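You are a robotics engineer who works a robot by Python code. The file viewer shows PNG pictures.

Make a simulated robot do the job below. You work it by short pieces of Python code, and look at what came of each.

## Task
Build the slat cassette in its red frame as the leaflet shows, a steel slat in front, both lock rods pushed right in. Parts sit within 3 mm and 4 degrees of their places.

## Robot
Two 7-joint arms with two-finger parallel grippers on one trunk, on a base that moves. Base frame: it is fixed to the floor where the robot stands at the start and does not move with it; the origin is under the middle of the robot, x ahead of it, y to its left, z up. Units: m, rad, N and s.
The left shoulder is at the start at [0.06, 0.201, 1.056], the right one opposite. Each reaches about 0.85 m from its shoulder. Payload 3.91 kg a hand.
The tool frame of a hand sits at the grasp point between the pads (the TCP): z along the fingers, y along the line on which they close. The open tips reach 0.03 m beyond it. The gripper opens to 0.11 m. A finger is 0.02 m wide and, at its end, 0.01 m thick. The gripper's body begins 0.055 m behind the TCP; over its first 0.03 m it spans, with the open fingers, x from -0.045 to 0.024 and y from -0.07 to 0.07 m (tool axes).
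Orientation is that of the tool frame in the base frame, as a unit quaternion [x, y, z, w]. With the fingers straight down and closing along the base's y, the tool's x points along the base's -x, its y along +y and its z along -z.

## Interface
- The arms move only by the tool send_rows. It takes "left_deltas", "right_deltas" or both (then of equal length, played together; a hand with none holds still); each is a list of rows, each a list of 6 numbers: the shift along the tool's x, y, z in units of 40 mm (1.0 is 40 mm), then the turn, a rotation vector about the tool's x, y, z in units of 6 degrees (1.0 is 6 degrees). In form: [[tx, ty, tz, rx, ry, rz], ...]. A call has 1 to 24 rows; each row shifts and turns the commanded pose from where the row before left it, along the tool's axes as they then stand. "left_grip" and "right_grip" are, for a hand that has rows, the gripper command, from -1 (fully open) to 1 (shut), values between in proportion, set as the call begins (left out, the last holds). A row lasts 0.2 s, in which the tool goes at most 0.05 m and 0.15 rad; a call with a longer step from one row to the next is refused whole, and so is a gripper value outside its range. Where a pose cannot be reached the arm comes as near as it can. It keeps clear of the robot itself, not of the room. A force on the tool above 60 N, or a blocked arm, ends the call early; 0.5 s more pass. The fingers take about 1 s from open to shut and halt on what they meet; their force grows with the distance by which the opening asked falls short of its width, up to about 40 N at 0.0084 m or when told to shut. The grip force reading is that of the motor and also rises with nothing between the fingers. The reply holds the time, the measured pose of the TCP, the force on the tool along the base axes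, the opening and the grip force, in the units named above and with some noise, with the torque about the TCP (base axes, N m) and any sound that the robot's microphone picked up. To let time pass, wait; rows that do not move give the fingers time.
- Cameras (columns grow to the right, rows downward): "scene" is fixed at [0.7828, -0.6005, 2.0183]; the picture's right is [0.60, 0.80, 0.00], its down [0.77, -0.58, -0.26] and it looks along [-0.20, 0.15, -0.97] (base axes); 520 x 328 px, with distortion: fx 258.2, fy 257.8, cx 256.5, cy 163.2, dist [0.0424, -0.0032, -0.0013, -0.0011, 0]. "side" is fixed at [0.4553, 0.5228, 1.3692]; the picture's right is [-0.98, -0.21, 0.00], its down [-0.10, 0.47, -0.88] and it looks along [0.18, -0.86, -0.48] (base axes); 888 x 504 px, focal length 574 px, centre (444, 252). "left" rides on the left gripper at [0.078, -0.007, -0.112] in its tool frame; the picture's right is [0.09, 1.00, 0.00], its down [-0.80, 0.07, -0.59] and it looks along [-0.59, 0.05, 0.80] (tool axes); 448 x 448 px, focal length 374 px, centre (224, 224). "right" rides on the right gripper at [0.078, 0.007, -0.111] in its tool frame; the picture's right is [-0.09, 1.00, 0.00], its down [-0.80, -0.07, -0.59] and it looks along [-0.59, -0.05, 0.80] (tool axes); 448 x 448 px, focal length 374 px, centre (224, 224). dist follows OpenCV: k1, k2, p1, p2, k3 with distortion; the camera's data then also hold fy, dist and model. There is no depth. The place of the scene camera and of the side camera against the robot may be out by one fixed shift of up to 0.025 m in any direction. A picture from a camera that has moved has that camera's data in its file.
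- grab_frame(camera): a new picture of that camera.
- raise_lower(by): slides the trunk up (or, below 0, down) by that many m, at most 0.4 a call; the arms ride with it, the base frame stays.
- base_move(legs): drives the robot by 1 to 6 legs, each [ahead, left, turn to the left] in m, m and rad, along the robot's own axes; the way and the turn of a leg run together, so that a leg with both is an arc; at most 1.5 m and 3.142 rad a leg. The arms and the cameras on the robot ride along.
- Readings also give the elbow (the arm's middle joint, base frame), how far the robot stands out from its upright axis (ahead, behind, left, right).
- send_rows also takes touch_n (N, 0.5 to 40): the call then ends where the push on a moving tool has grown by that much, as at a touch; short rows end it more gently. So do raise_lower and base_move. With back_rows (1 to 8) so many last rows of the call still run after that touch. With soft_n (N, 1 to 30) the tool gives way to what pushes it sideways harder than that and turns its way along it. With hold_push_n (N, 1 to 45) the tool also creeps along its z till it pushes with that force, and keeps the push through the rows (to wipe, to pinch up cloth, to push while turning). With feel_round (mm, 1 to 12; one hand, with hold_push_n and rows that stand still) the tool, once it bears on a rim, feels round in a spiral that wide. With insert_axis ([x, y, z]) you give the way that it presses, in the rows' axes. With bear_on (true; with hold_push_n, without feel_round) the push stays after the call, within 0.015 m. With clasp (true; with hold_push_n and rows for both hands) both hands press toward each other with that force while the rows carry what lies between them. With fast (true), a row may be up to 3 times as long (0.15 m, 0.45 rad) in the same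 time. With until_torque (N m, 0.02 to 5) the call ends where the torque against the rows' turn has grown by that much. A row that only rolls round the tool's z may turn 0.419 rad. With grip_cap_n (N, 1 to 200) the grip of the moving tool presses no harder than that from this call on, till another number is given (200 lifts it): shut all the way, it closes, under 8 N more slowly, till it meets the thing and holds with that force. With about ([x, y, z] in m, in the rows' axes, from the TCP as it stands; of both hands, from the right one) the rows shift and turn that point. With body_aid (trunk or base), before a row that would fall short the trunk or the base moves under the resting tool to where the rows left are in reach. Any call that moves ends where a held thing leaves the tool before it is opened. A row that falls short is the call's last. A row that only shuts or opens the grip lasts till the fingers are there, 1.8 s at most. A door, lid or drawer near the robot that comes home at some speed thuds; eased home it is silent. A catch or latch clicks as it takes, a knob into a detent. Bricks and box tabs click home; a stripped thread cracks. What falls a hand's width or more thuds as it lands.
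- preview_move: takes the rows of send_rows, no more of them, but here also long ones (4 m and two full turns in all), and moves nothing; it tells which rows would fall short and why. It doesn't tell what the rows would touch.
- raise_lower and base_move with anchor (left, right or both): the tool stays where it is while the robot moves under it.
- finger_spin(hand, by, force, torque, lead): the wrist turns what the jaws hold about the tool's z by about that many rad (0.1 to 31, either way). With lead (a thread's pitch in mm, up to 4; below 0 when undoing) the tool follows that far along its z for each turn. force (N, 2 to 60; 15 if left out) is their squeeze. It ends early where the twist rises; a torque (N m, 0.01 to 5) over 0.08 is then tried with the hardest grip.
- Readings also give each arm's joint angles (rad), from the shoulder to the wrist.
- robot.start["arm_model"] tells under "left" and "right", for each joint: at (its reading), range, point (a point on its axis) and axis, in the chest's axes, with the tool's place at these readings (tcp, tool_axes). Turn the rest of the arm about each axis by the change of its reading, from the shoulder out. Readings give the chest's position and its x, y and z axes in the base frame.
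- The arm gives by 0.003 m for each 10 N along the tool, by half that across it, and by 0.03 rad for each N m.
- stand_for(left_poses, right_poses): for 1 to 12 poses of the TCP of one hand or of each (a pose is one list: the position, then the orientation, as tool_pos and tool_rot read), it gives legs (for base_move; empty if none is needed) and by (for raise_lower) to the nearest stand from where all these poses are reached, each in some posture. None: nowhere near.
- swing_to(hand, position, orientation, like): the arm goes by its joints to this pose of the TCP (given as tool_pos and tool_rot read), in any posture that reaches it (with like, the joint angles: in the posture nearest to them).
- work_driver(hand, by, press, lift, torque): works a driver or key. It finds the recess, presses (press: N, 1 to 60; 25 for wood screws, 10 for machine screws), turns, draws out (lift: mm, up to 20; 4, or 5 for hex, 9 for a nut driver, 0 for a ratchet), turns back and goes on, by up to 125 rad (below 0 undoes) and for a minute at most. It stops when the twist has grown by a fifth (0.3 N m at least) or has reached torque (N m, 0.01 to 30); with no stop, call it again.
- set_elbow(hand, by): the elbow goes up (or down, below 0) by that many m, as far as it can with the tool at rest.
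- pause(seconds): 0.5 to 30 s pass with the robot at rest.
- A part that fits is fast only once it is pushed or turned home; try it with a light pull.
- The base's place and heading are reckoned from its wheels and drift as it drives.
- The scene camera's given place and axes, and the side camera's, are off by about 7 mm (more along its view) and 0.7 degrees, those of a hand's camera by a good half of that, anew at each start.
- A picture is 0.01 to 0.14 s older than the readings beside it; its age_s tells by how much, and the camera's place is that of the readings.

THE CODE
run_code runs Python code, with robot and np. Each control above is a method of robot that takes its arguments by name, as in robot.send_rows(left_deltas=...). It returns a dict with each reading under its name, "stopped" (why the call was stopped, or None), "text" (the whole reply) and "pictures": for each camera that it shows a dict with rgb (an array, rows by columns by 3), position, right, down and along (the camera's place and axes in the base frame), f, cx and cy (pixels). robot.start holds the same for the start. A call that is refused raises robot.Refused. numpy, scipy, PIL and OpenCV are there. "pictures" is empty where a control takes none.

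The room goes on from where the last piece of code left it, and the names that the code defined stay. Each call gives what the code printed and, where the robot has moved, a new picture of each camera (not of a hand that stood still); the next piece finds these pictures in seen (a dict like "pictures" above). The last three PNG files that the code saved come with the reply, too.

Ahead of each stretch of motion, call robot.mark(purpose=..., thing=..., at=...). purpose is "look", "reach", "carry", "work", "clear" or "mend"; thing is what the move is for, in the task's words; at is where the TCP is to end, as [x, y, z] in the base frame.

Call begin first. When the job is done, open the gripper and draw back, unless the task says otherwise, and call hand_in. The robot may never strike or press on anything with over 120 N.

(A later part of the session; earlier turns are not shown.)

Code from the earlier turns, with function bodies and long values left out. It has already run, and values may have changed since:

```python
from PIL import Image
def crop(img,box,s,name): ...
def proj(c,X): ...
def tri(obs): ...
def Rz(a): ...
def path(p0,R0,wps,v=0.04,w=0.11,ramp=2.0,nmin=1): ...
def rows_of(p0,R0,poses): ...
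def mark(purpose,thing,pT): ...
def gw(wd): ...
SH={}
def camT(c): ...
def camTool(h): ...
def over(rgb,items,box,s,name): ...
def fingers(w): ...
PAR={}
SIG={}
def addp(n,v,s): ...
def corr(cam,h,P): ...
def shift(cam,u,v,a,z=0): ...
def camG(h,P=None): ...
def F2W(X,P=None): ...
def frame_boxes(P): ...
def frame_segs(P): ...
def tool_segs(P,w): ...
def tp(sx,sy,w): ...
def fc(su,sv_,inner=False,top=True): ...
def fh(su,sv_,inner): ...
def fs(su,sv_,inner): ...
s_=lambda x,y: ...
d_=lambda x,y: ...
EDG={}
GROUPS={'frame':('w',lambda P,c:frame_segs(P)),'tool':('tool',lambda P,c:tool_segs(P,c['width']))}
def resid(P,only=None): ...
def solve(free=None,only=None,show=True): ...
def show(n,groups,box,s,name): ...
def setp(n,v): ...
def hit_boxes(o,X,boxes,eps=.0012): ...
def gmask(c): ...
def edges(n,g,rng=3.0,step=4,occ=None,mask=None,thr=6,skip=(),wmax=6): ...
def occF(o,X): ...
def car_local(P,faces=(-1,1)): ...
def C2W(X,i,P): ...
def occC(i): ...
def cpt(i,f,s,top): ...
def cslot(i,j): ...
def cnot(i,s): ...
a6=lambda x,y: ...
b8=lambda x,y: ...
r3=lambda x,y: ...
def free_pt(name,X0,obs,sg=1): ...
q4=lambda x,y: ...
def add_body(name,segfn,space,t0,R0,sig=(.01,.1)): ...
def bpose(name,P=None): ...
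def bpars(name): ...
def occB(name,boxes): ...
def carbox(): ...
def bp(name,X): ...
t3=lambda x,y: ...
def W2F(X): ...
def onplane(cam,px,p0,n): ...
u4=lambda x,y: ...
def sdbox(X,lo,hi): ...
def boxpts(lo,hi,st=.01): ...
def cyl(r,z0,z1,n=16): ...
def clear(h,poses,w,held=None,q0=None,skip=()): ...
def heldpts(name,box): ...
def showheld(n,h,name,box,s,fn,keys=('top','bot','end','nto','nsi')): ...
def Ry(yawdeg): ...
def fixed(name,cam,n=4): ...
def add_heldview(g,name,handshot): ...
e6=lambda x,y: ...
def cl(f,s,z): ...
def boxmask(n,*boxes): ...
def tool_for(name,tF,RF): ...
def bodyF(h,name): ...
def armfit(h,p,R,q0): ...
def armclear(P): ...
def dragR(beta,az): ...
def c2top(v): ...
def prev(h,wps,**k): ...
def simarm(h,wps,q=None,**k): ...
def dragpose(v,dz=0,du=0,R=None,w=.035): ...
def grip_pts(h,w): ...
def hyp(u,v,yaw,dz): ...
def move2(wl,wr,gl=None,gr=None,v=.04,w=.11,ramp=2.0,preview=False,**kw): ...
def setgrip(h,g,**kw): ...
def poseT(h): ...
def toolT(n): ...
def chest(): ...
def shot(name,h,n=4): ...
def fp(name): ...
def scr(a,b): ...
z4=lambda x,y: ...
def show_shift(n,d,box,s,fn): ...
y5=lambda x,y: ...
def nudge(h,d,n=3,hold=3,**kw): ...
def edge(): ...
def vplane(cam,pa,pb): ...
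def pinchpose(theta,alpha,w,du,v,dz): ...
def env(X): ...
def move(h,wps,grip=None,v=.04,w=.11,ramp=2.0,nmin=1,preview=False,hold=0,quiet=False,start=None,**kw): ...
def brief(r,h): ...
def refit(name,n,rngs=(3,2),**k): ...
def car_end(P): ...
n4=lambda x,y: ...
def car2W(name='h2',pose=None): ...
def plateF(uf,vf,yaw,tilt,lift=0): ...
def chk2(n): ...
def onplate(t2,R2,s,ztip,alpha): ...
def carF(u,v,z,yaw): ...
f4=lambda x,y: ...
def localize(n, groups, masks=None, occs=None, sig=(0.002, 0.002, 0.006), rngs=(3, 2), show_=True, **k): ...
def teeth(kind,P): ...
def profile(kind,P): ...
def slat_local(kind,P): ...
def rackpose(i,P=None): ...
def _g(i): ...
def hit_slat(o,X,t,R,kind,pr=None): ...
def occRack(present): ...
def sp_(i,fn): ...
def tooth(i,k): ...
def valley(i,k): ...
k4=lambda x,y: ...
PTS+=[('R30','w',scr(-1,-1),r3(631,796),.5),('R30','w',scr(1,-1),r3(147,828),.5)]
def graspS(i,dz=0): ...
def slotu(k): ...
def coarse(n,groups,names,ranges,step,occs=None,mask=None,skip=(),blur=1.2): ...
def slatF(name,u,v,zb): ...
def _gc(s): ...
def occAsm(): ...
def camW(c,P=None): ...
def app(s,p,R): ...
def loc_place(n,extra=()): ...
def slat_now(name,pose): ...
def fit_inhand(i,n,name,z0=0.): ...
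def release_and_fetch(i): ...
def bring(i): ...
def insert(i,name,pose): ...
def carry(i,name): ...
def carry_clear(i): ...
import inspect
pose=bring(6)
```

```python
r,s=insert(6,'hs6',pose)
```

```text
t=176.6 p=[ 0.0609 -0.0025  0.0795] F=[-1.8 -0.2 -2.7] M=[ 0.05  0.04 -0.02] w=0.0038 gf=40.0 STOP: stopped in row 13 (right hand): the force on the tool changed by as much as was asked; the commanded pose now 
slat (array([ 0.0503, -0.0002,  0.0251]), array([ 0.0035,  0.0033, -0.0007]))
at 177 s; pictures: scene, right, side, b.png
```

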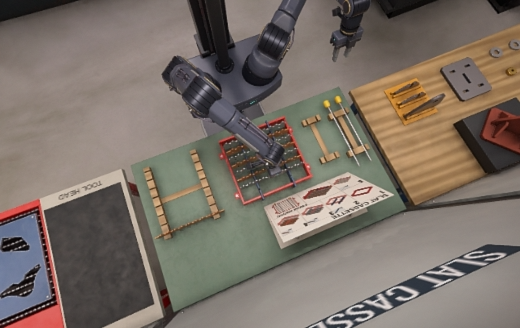

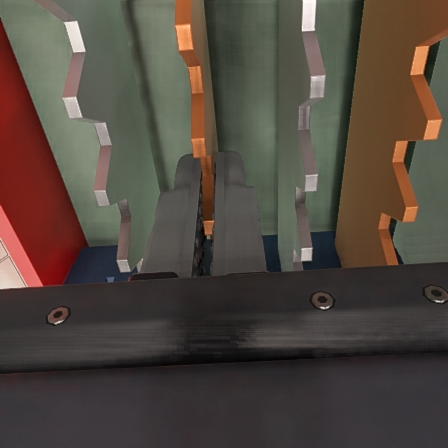

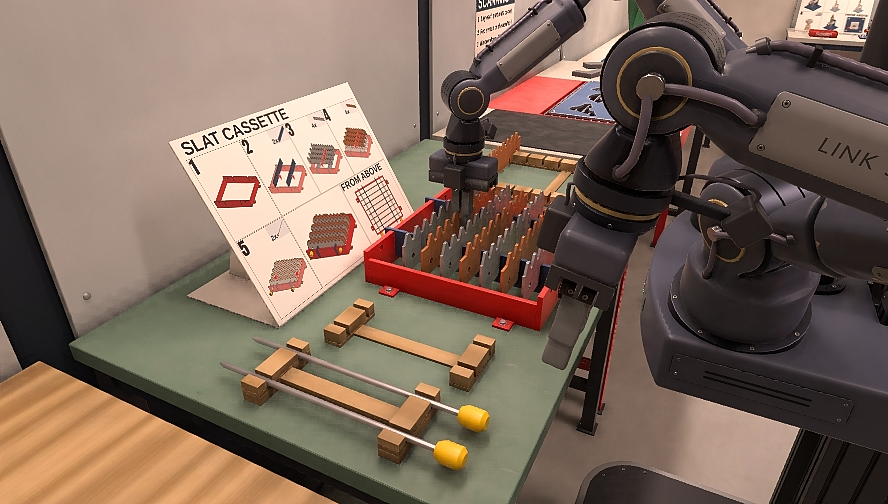

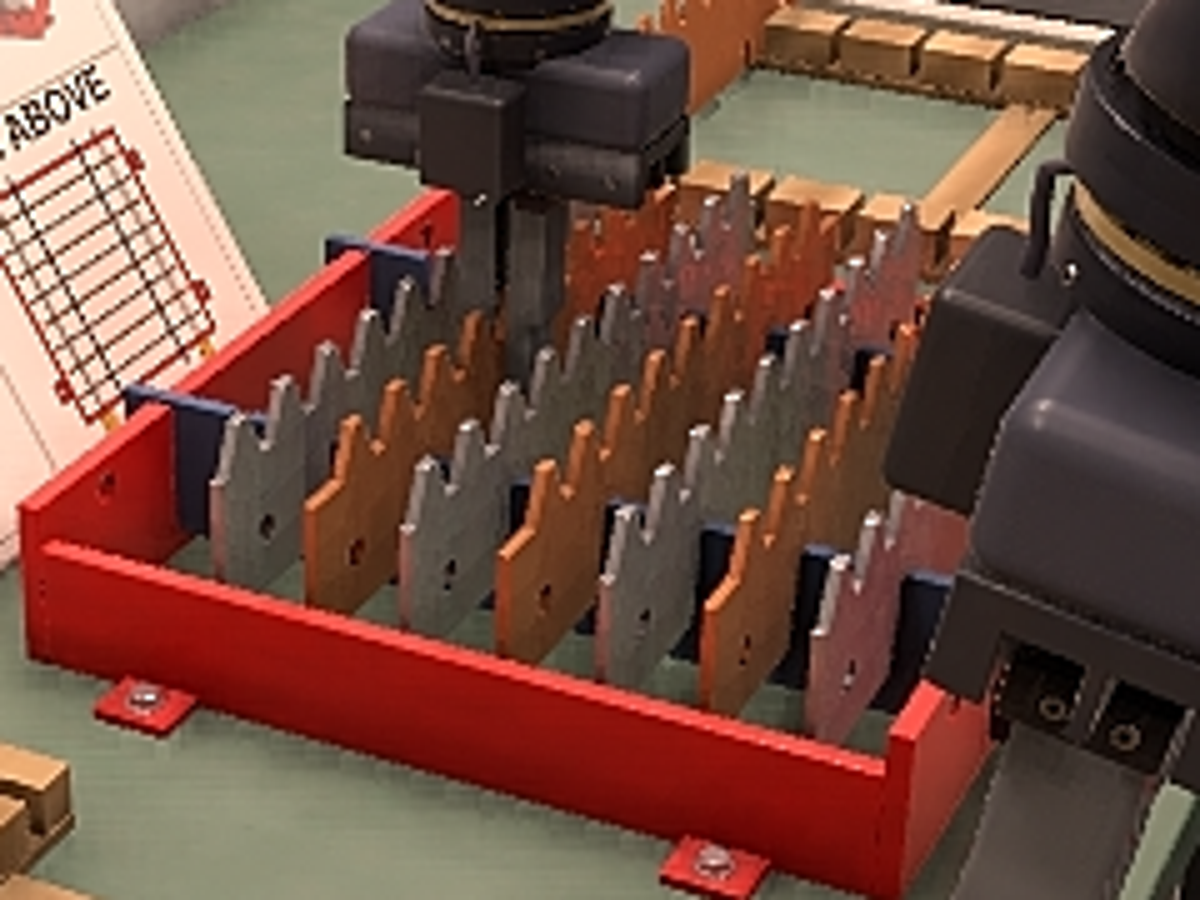

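```python
release_and_fetch(7); print(carry_clear(7))
```

```text
t=177.6 p=[ 0.0606 -0.0029  0.0781] F=[-0.2  0.3  0. ] M=[-0.03  0.02  0.  ] w=0.0179 gf=0.0 
t=181.2 p=[ 0.1463 -0.4055  0.0626] F=[ 0.  -0.1  0. ] M=[0.01 0.02 0.01] w=0.0179 gf=0.0 
t=182.0 p=[ 0.1464 -0.405   0.0627] F=[ 0.5 -0.1  0.4] M=[ 0.01 -0.03 -0.02] w=0.0039 gf=40.1 
rms 0.844 73 hs7_t0=0.2±0.1 hs7_t1=0.0±0.1 hs7_t2=1.2±0.2 hs7_r0=-3.0±2.6 hs7_r1=-5.2±3.9 hs7_r2=-2.1±1.6
0.02984412666356026
at 182 s; pictures: scene, right, side
```

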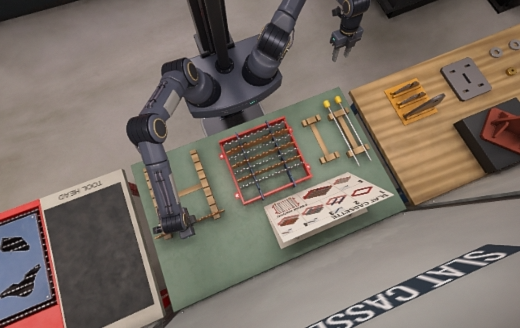

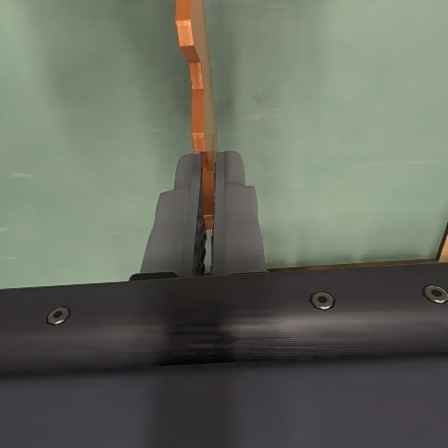

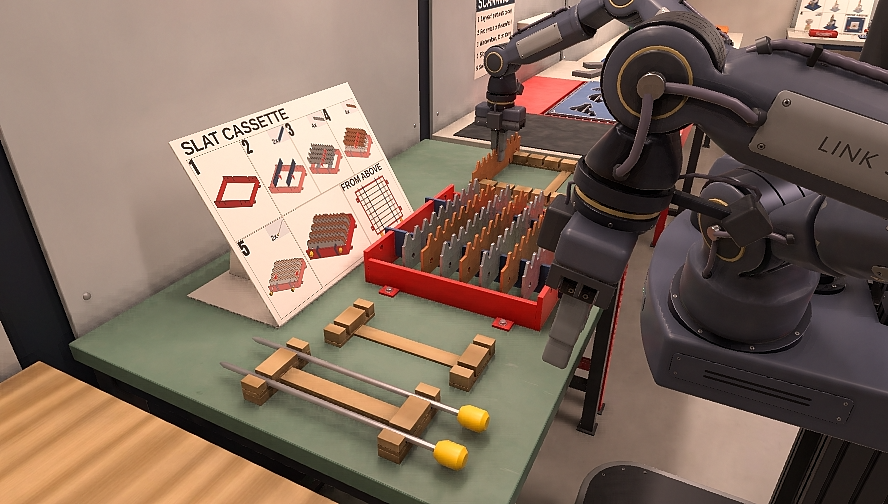

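```python
pose=bring(7)
```

```text
t=185.5 p=[ 0.1265 -0.0011  0.1288] F=[ 1.2 -0.1 -6.3] M=[-0.01  0.01 -0.01] w=0.0039 gf=39.9 
rms 0.387 110 qP7u=0.3±0.1 qP7v=-1.5±0.2 qP7a=0.7±1.6 qP7z=-0.5±0.3
corr [-0.0006 -0.0025 -0.0005] 0.0016
hover (array([0.1174, 0.0016, 0.071 ]), array([0.0034, 0.0064, 0.0028])) slot 0.1185
at 185 s; pictures: scene, right, side, a.png
```

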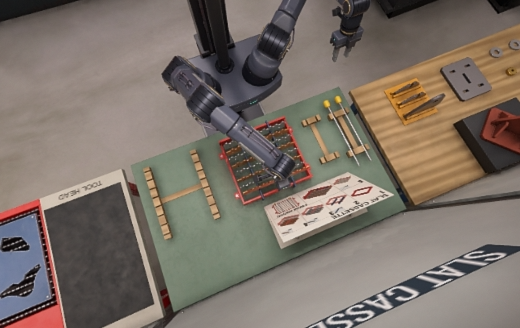

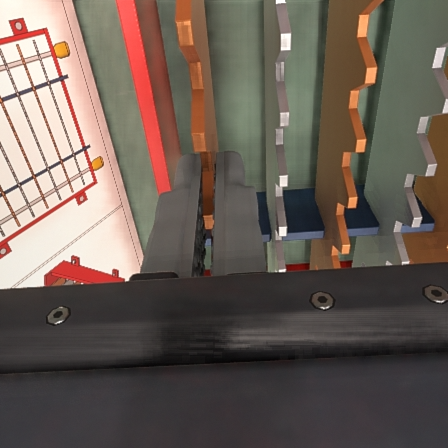

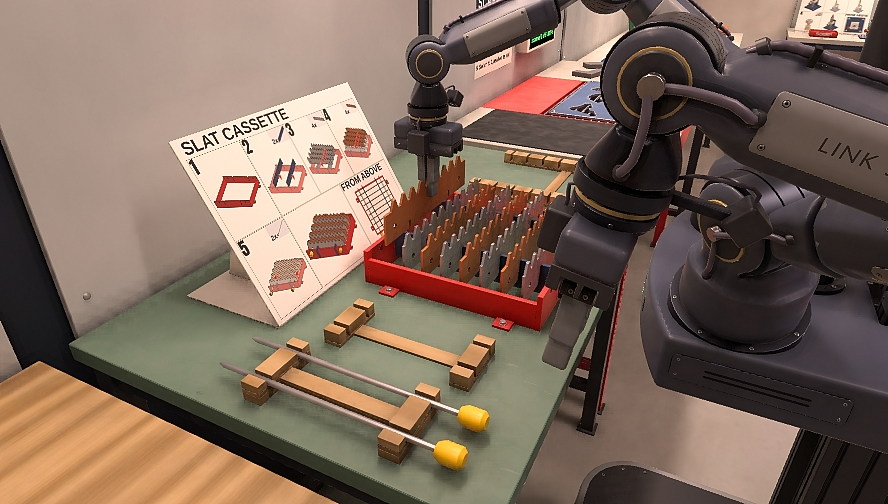

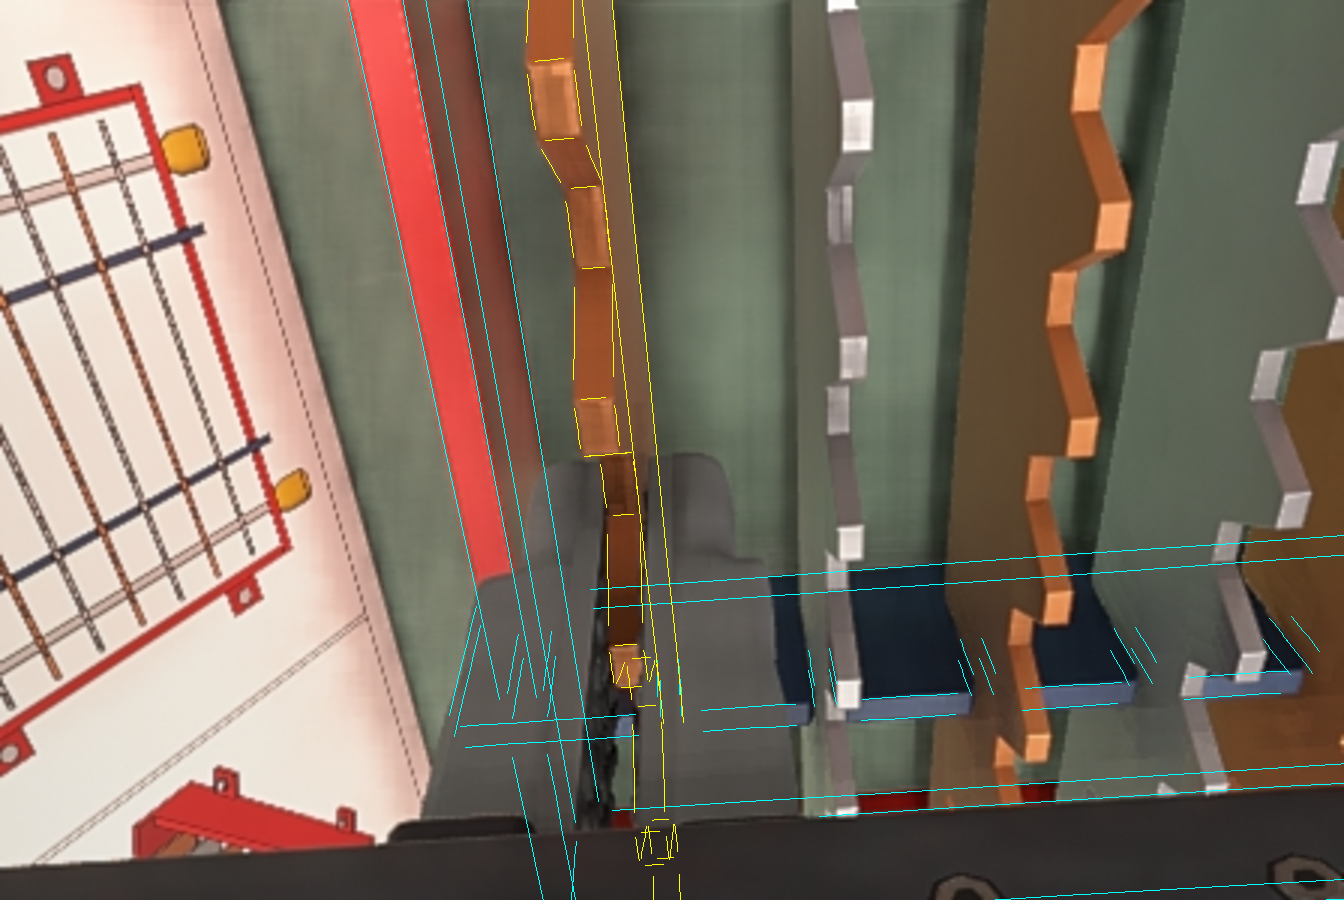

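```python
r,s=insert(7,'hs7',pose)
```

```text
t=188.5 p=[ 0.1275 -0.0021  0.0809] F=[ 1.3 -1.6 -3.8] M=[ 0.09 -0.05  0.03] w=0.0039 gf=40.4 STOP: stopped in row 12 (right hand): the force on the tool changed by as much as was asked; the commanded pose now 
slat (array([0.119 , 0.0004, 0.0231]), array([-0.0004, -0.003 , -0.002 ]))
at 189 s; pictures: scene, right, side, b.png
```

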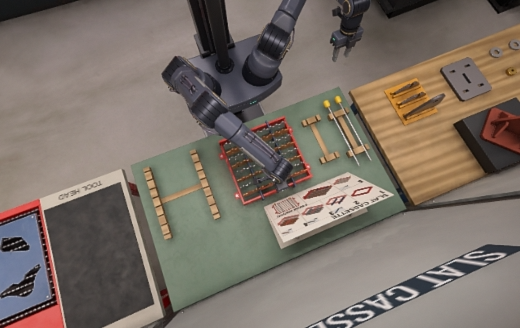

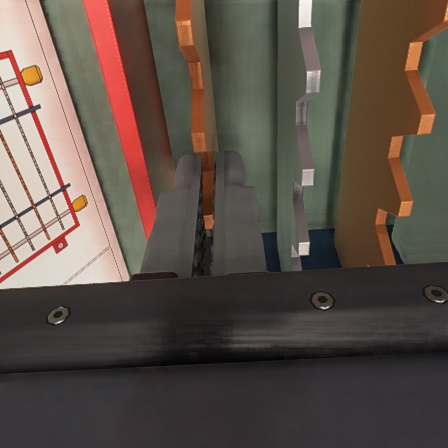

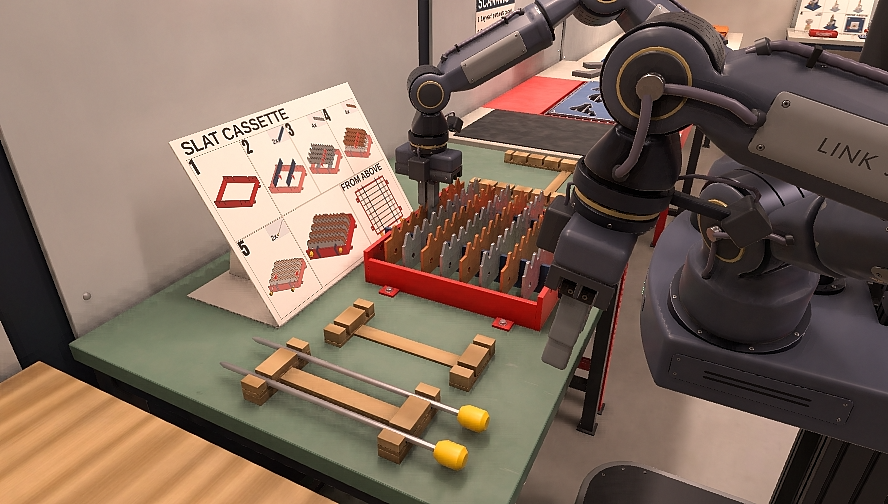

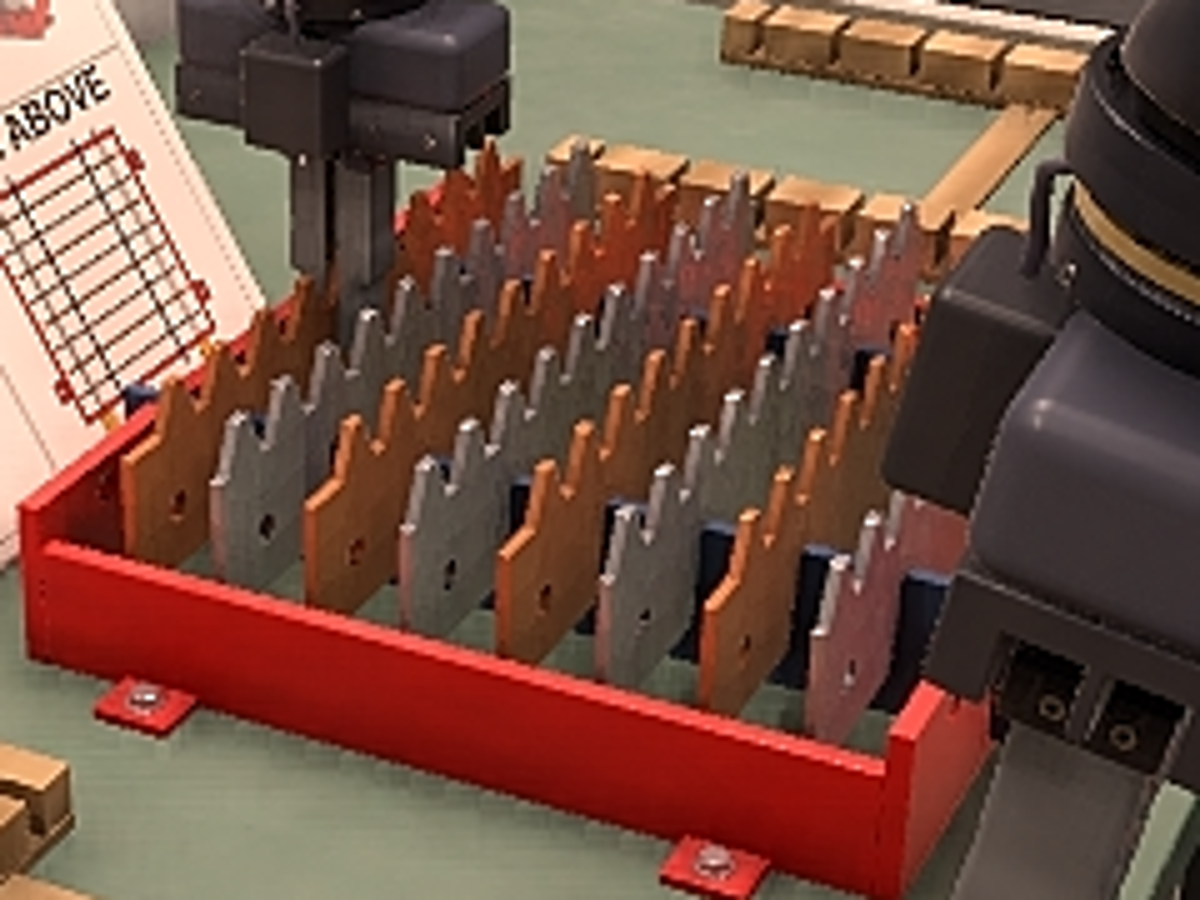

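```python
shot('L40','left')
crop(SH['L40']['rgb'],(0,0,448,448),2,'a.png')
print(list(SH))
```

```text
['L0', 'R0', 'L1', 'R1', 'R2', 'S0', 'D0', 'R3', 'R4', 'R5', 'R6', 'R7', 'S7', 'R8', 'D8', 'R9', 'D9', 'L9', 'D10', 'D11', 'S11', 'R12', 'L12', 'D12', 'L13', 'R13', 'L14', 'L15', 'L16', 'L17', 'L18', 'L19', 'L20', 'L21', 'S21', 'L22', 'S22', 'L23', 'S23', 'L24', 'S24', 'L25', 'L26', 'L27', 'L28', 'R28', 'D28', 'D29', 'R30', 'L30', 'D30', 'G0', 'H0', 'P0', 'DP0', 'I0', 'DI0', 'H1', 'P1', 'I1', 'DI1', 'H2', 'P2', 'I2', 'DI2', 'H3', 'P3', 'I3', 'DI3', 'H4', 'P4', 'I4', 'DI4', 'H5', 'P5', 'I5', 'DI5', 'H6', 'P6', 'I6', 'DI6', 'H7', 'P7', 'I7', 'DI7', 'L40']
at 189 s; pictures: a.png
```

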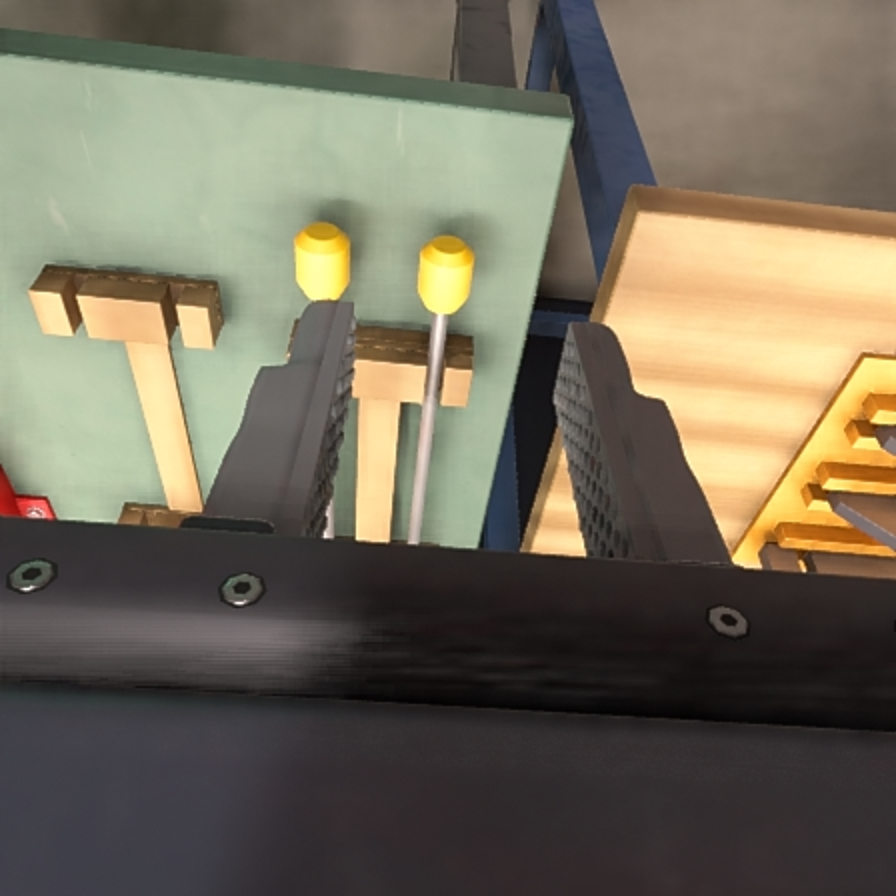

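```python
fixed('D40','side',8);fixed('S40','scene',6)
crop(SH['D40']['rgb'],(200,320,510,490),4.5,'a.png')
crop(SH['L40']['rgb'],(130,100,260,280),6,'b.png')
ims=[SH[n]['rgb'] for n in ('L0','L12','L28')]
Image.fromarray(np.hstack(ims)).save('c.png')
```

```text
at 189 s; pictures: a.png, b.png, c.png
```

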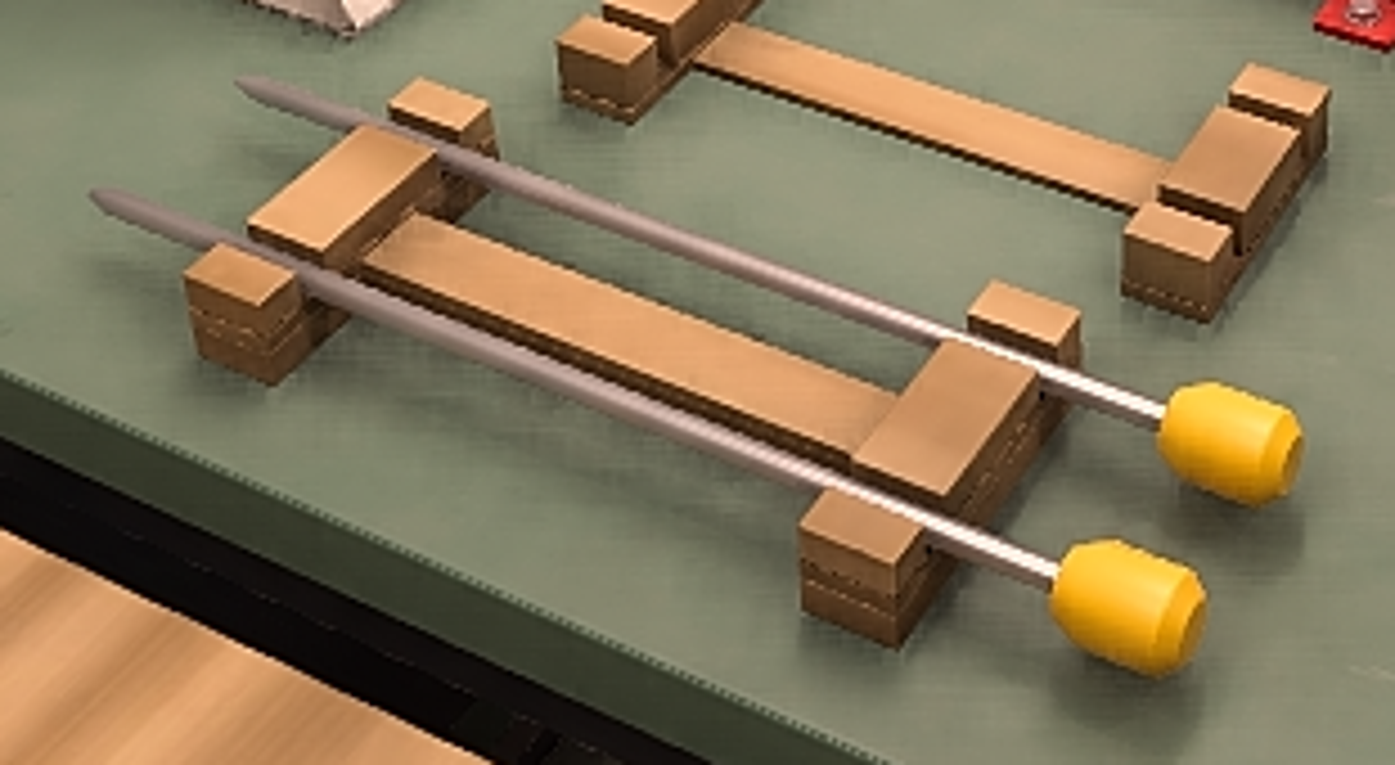

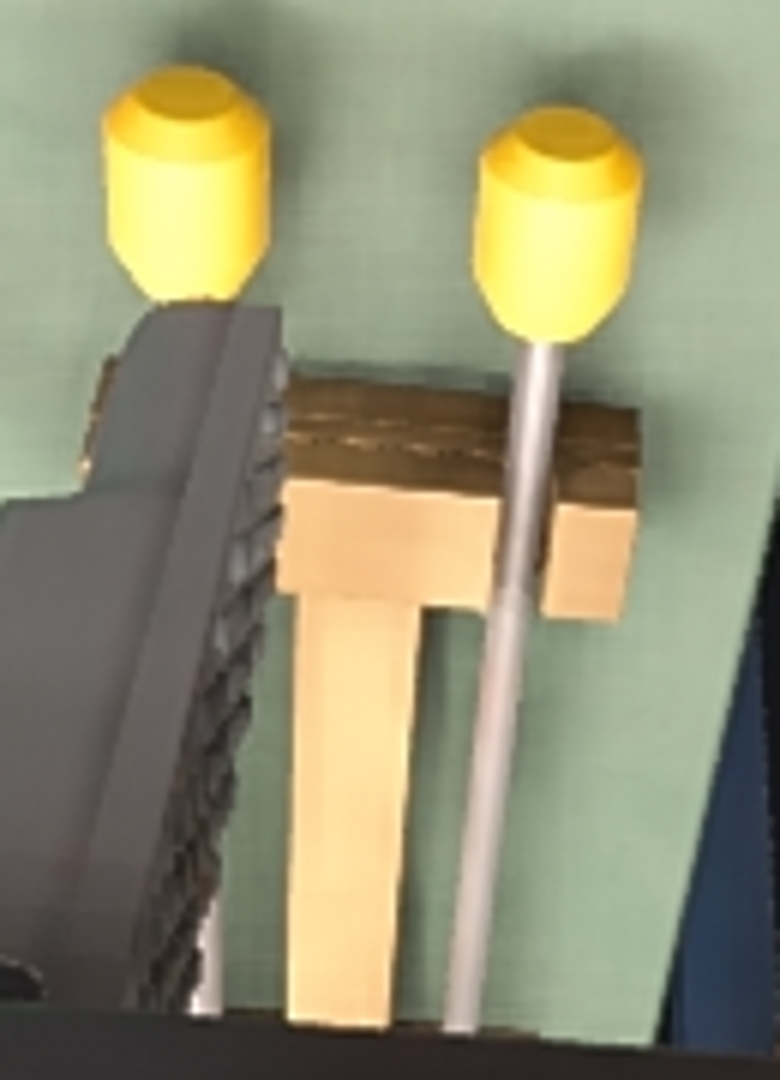

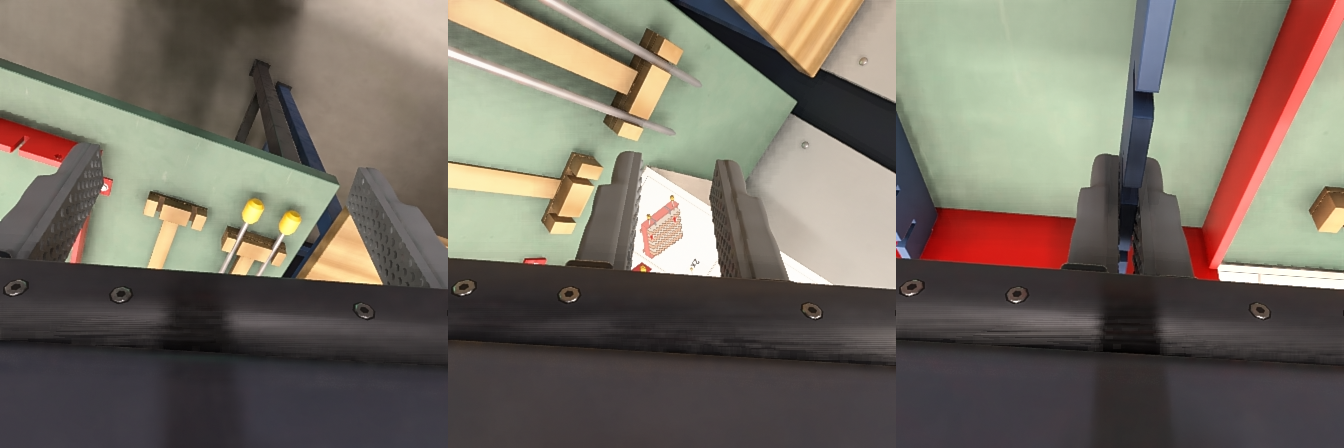

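```python
PERVIEW=set()
def resid(P,only=None):
    out=[];cams={};memo={}
    def cam(n,sp):
        if (n,sp) not in cams: cams[n,sp]=camG(SH[n]['hand'],P) if sp=='tool' else camW(n,P)
        return cams[n,sp]
    for n,sp,fn,px,sg in PTS:
        if only is None or n in only: out.append((proj(cam(n,sp),fn(P))[0]-px)/sg)
    for (n,g),lst in EDG.items():
        if only is not None and n not in only: continue
        sp,fn=GROUPS[g];key=(g,n if (sp=='tool' or g in PERVIEW) else None)
        if key not in memo: memo[key]=fn(P,SH[n])
        S=memo[key];c=cam(n,sp);R=np.c_[c['right'],c['down'],c['along']]
        for k,rays,wt in lst:
            if k not in S: continue
            a,b=(S[k]-c['position'])@R;nn=np.cross(a,b);nn/=np.hypot(nn[0],nn[1])
            out.append((rays@nn)*c['f']*wt)
    return np.concatenate(out) if out else np.zeros(0)
for k,v,s in [('rL',.318,.01),('rr',.003,.0005),('rtl',.010,.003),('rtr',.001,.0005),('kR',.013,.002),('kL',.032,.004),('kf',.007,.002),('kb',.004,.002),('kRf',.008,.002),('kRb',.008,.002)]: addp(k,v,s)
def rodprof(P): return [(-P['kL'],P['kRb']),(-P['kL']+P['kb'],P['kR']),(-P['kf'],P['kR']),(0,P['kRf']),(0,P['rr']),(P['rL']-P['rtl'],P['rr']),(P['rL'],P['rtr'])]
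def rod_segs(o,a,cp,P,shaft=(0,1)):
    pr=rodprof(P);d=cp-o;da=d@a;e1=d-a*da;D=np.linalg.norm(e1);e1=e1/D;e2=np.cross(a,e1);S={}
    pt=lambda s,r,ph:o+a*s+r*(np.cos(ph)*e1+np.sin(ph)*e2)
    def phi(j):
        (s1,r1),(s2,r2)=pr[j],pr[j+1];k=(r2-r1)/(s2-s1);return np.arccos(np.clip((r1+k*(da-s1))/D,-1,1))
    for j,nm in((0,'kb'),(1,'kc'),(2,'kf'),(4,'sh'),(5,'tp')):
        ph=phi(j);(s1,r1),(s2,r2)=pr[j],pr[j+1]
        for sg in(-1,1):
            if nm=='sh':
                ss=np.linspace(s1+.004,s2,11)
                for i in range(10): S[f'sh{i}_{sg}']=np.array([pt(ss[i],r1,sg*ph),pt(ss[i+1],r1,sg*ph)])
            elif .02<ph<np.pi-.02: S[f'{nm}{sg}']=np.array([pt(s1,r1,sg*ph),pt(s2,r2,sg*ph)])
    def arc(nm,s,r,p0,p1,n):
        if p1-p0<.25: return
        for sg in(-1,1):
            ph=np.linspace(p0,p1,n+1);rr=r*(1+((p1-p0)/n)**2/12)
            for i in range(n): S[f'{nm}{sg}_{i}']=np.array([pt(s,rr,sg*ph[i]),pt(s,rr,sg*ph[i+1])])
    pb,pc,pf=phi(0),phi(1),phi(2)
    if da<-P['kL']: arc('ka0',*pr[0],pb,np.pi,2);arc('ka3',*pr[3],.25,pf,2)
    elif da>0: arc('ka0',*pr[0],0,pb,2);arc('ka3',*pr[3],pf,np.pi-.4,2)
    else: arc('ka0',*pr[0],0,pb,2);arc('ka3',*pr[3],.4,pf,2)
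    arc('ka1',*pr[1],min(pb,pc),max(pb,pc),3);arc('ka2',*pr[2],min(pf,pc),max(pf,pc),3)
    return S
def rodpose(nm,P=None):
    P=P or PAR;y,p=P[nm+'y'],P[nm+'p']
    return np.array([P[nm+k] for k in'uvz']),np.array([np.cos(y)*np.cos(p),np.sin(y)*np.cos(p),np.sin(p)])
def add_rod(nm,o,yaw,pit,sg=(.01,.01,.01,.03,.01)):
    for k,v,s in zip('uvzyp',[*o,yaw,pit],sg): addp(nm+k,v,s)
    GROUPS[nm]=('w',lambda P,c:rod_segs(*rodpose(nm,P),camW(c,P)['position'],P));PERVIEW.add(nm)
# hand-picked points
obs={'A':dict(back=[('D40',200+1292/4.5,320+457/4.5),('L40',130+186/6,100+92/6)],tip=[('D40',200+237/4.5,320+81/4.5),('L12',675.5-448,134)]),
     'B':dict(back=[('D40',200+1193/4.5,320+624/4.5),('L40',130+565/6,100+133/6)],tip=[('D40',200+92/4.5,320+195/4.5),('L12',701-448,86)])}
RP={}
for k,d in obs.items():
    for e,l in d.items():
        X,er=tri([(camW(n),u,v) for n,u,v in l]);RP[k,e]=X;print(k,e,X,W2F(X),er)
    a=RP[k,'tip']-RP[k,'back'];L=np.linalg.norm(a);a/=L;print(L,a)
    add_rod('rod'+k,RP[k,'back']+a*.032,np.arctan2(a[1],a[0]),np.arcsin(a[2]))
setp('rL',L-.032)
show('D40',['rodA','rodB'],(200,320,510,490),4.5,'a.png');show('L40',['rodA','rodB'],(130,100,260,280),6,'b.png');show('L12',['rodA','rodB'],(0,0,280,160),4,'c.png')
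```

```text
A back [-0.1513  0.3897  0.0179] [-0.1647  0.391   0.0248] [0.0009, 0.0009]
A tip [0.2058 0.3828 0.0136] [0.1924 0.3891 0.0205] [0.0005, 0.0005]
0.35714168545355574 [ 0.9997 -0.0192 -0.0121]
B back [-0.15    0.4491  0.0172] [-0.1643  0.4505  0.0241] [0.0008, 0.0008]
B tip [0.2065 0.4429 0.0126] [0.1922 0.4492 0.0195] [0.0003, 0.0003]
0.356594477180351 [ 0.9998 -0.0176 -0.0128]
at 189 s; pictures: a.png, b.png, c.png
```

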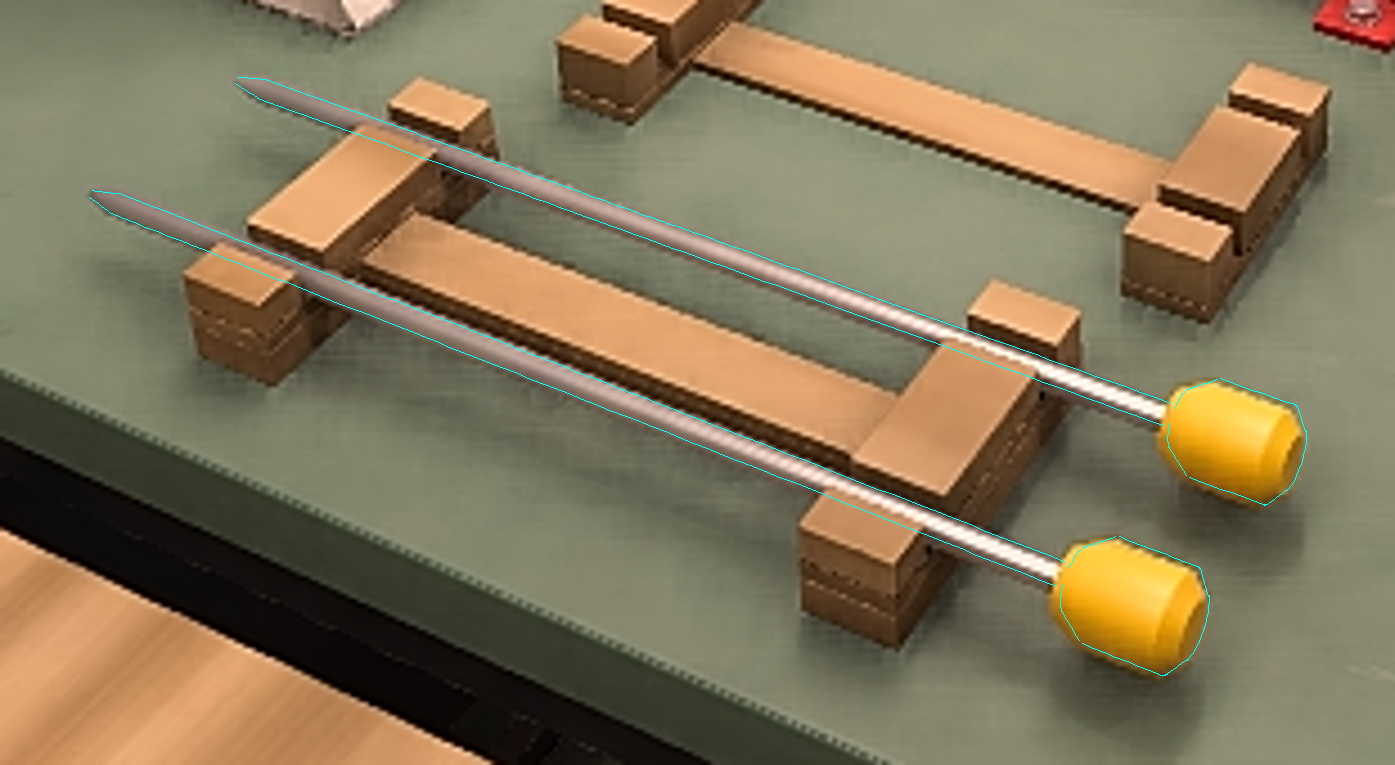

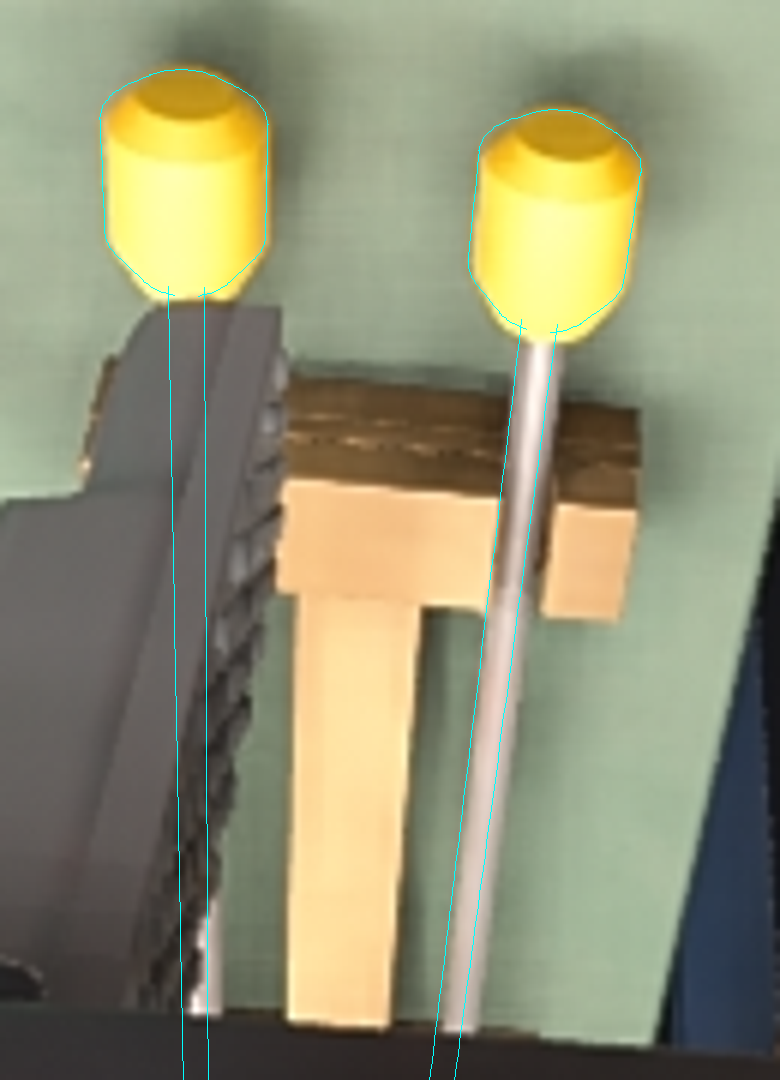

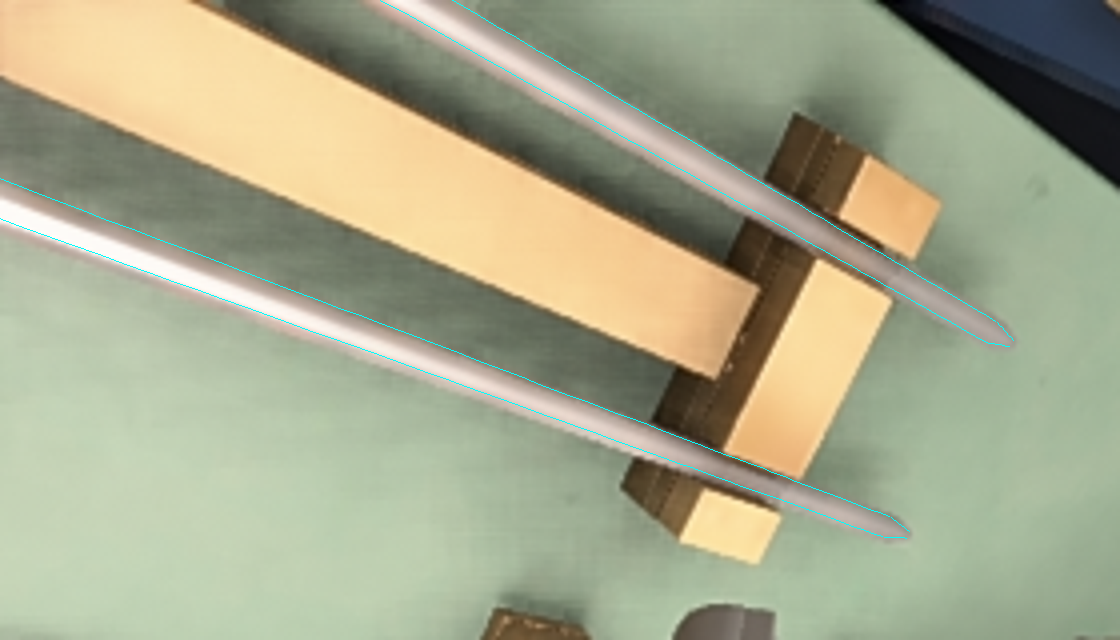

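```python
def ownstand(n,sg=(.002,.002,.004,.0012)):
    s='q'+n;c=SH[n];base=c.get('stand')
    if base==s: return [s+a for a in'uvaz']
    for a,g in zip('uvaz',sg): addp(s+a,PAR.get((base or '')+a,0) if base else 0,g)
    c['stand']=s;return [s+a for a in'uvaz']
fr=ownstand('L40')+ownstand('L12',(.003,.003,.008,.002))+ownstand('D40',(.002,.002,.002,.002))
for k in'AB': setp(f'rod{k}p',0);SIG[f'rod{k}p']=.001;PAR[f'rod{k}z']=.0155
setp('rr',.0035);setp('kL',.034);setp('rL',.323)
dims=['rL','rr','rtl','rtr','kR','kL','kf','kb','kRf','kRb'];rp=[f'rod{k}{a}' for k in'AB' for a in'uvzyp']
mD=boxmask('D40',(272,342,312,368),(238,366,275,392),(410,382,440,412),(376,420,412,446))
for rg in(3,2,1.5,1.2):
    for n in('D40','L40','L12'):
        for k in'AB': edges(n,'rod'+k,rng=rg,step=3,thr=4,mask=mD if n=='D40' else None)
    solve(dims+rp+fr,['D40','L40','L12'],show=rg<1.3)
for k in'AB': print(k,W2F(rodpose('rod'+k)[0]),PAR[f'rod{k}y']-PAR['fa'])
show('D40',['rodA','rodB'],(200,320,510,490),4.5,'a.png');show('L40',['rodA','rodB'],(130,100,260,280),6,'b.png');show('L12',['rodA','rodB'],(0,0,280,160),4,'c.png')
```

```text
Traceback (most recent call last):
  File "code89", line 14, in <module>
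    solve(dims+rp+fr,['D40','L40','L12'],show=rg<1.3)
    ~~~~~^^^^^^^^^^^^^^^^^^^^^^^^^^^^^^^^^^^^^^^^^^^^
  File "code14", line 103, in solve
    s=least_squares(f,(np.array([PAR[k] for k in free])-p0)/sg,method='lm',max_nfev=40*len(free))
ValueError: The array returned by a function changed size between calls
at 189 s; pictures: none, as the robot has not moved
```

```python
src=inspect.getsource(resid).replace("if k not in S: continue","if k not in S: out.append(np.zeros(len(rays)));continue")
exec(src)
for rg in(3,2,1.5,1.2):
    for n in('D40','L40','L12'):
        for k in'AB': edges(n,'rod'+k,rng=rg,step=3,thr=4,mask=mD if n=='D40' else None)
    solve(dims+rp+fr,['D40','L40','L12'],show=rg<1.3)
for k in'AB': print(k,W2F(rodpose('rod'+k)[0]),PAR[f'rod{k}y']-PAR['fa'])
show('D40',['rodA','rodB'],(200,320,510,490),4.5,'a.png');show('L40',['rodA','rodB'],(130,100,260,280),6,'b.png');show('L12',['rodA','rodB'],(0,0,280,160),4,'c.png')
```

```text
rms 0.708 673 rL=320.9±3.4 rr=2.7±0.0 rtl=11.6±2.8 rtr=1.3±0.4 kR=12.8±0.1 kL=33.5±0.6 kf=7.7±0.7 kb=5.1±0.5 kRf=8.6±0.5 kRb=7.9±0.8 rodAu=-118.6±1.9 rodAv=391.3±1.4 rodAz=21.7±2.6 rodAy=-21.7±1.8 rodAp=-0.9±0.9 rodBu=-117.4±1.9 rodBv=450.0±1.1 rodBz=21.4±2.3 rodBy=-19.7±1.7 rodBp=1.2±0.9 qL40u=0.9±1.5 qL40v=1.9±1.1 qL40a=-5.1±2.0 qL40z=0.5±1.0 qL12u=2.1±2.2 qL12v=0.5±1.0 qL12a=0.4±1.7 qL12z=-2.5±1.0 qD40u=-0.1±1.5 qD40v=-1.1±1.8 qD40a=0.6±1.6 qD40z=2.6±1.5
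A [-0.1321  0.3931  0.0286] -0.00786642331429237
B [-0.1317  0.4518  0.0283] -0.005877160198034061
at 189 s; pictures: a.png, b.png, c.png
```

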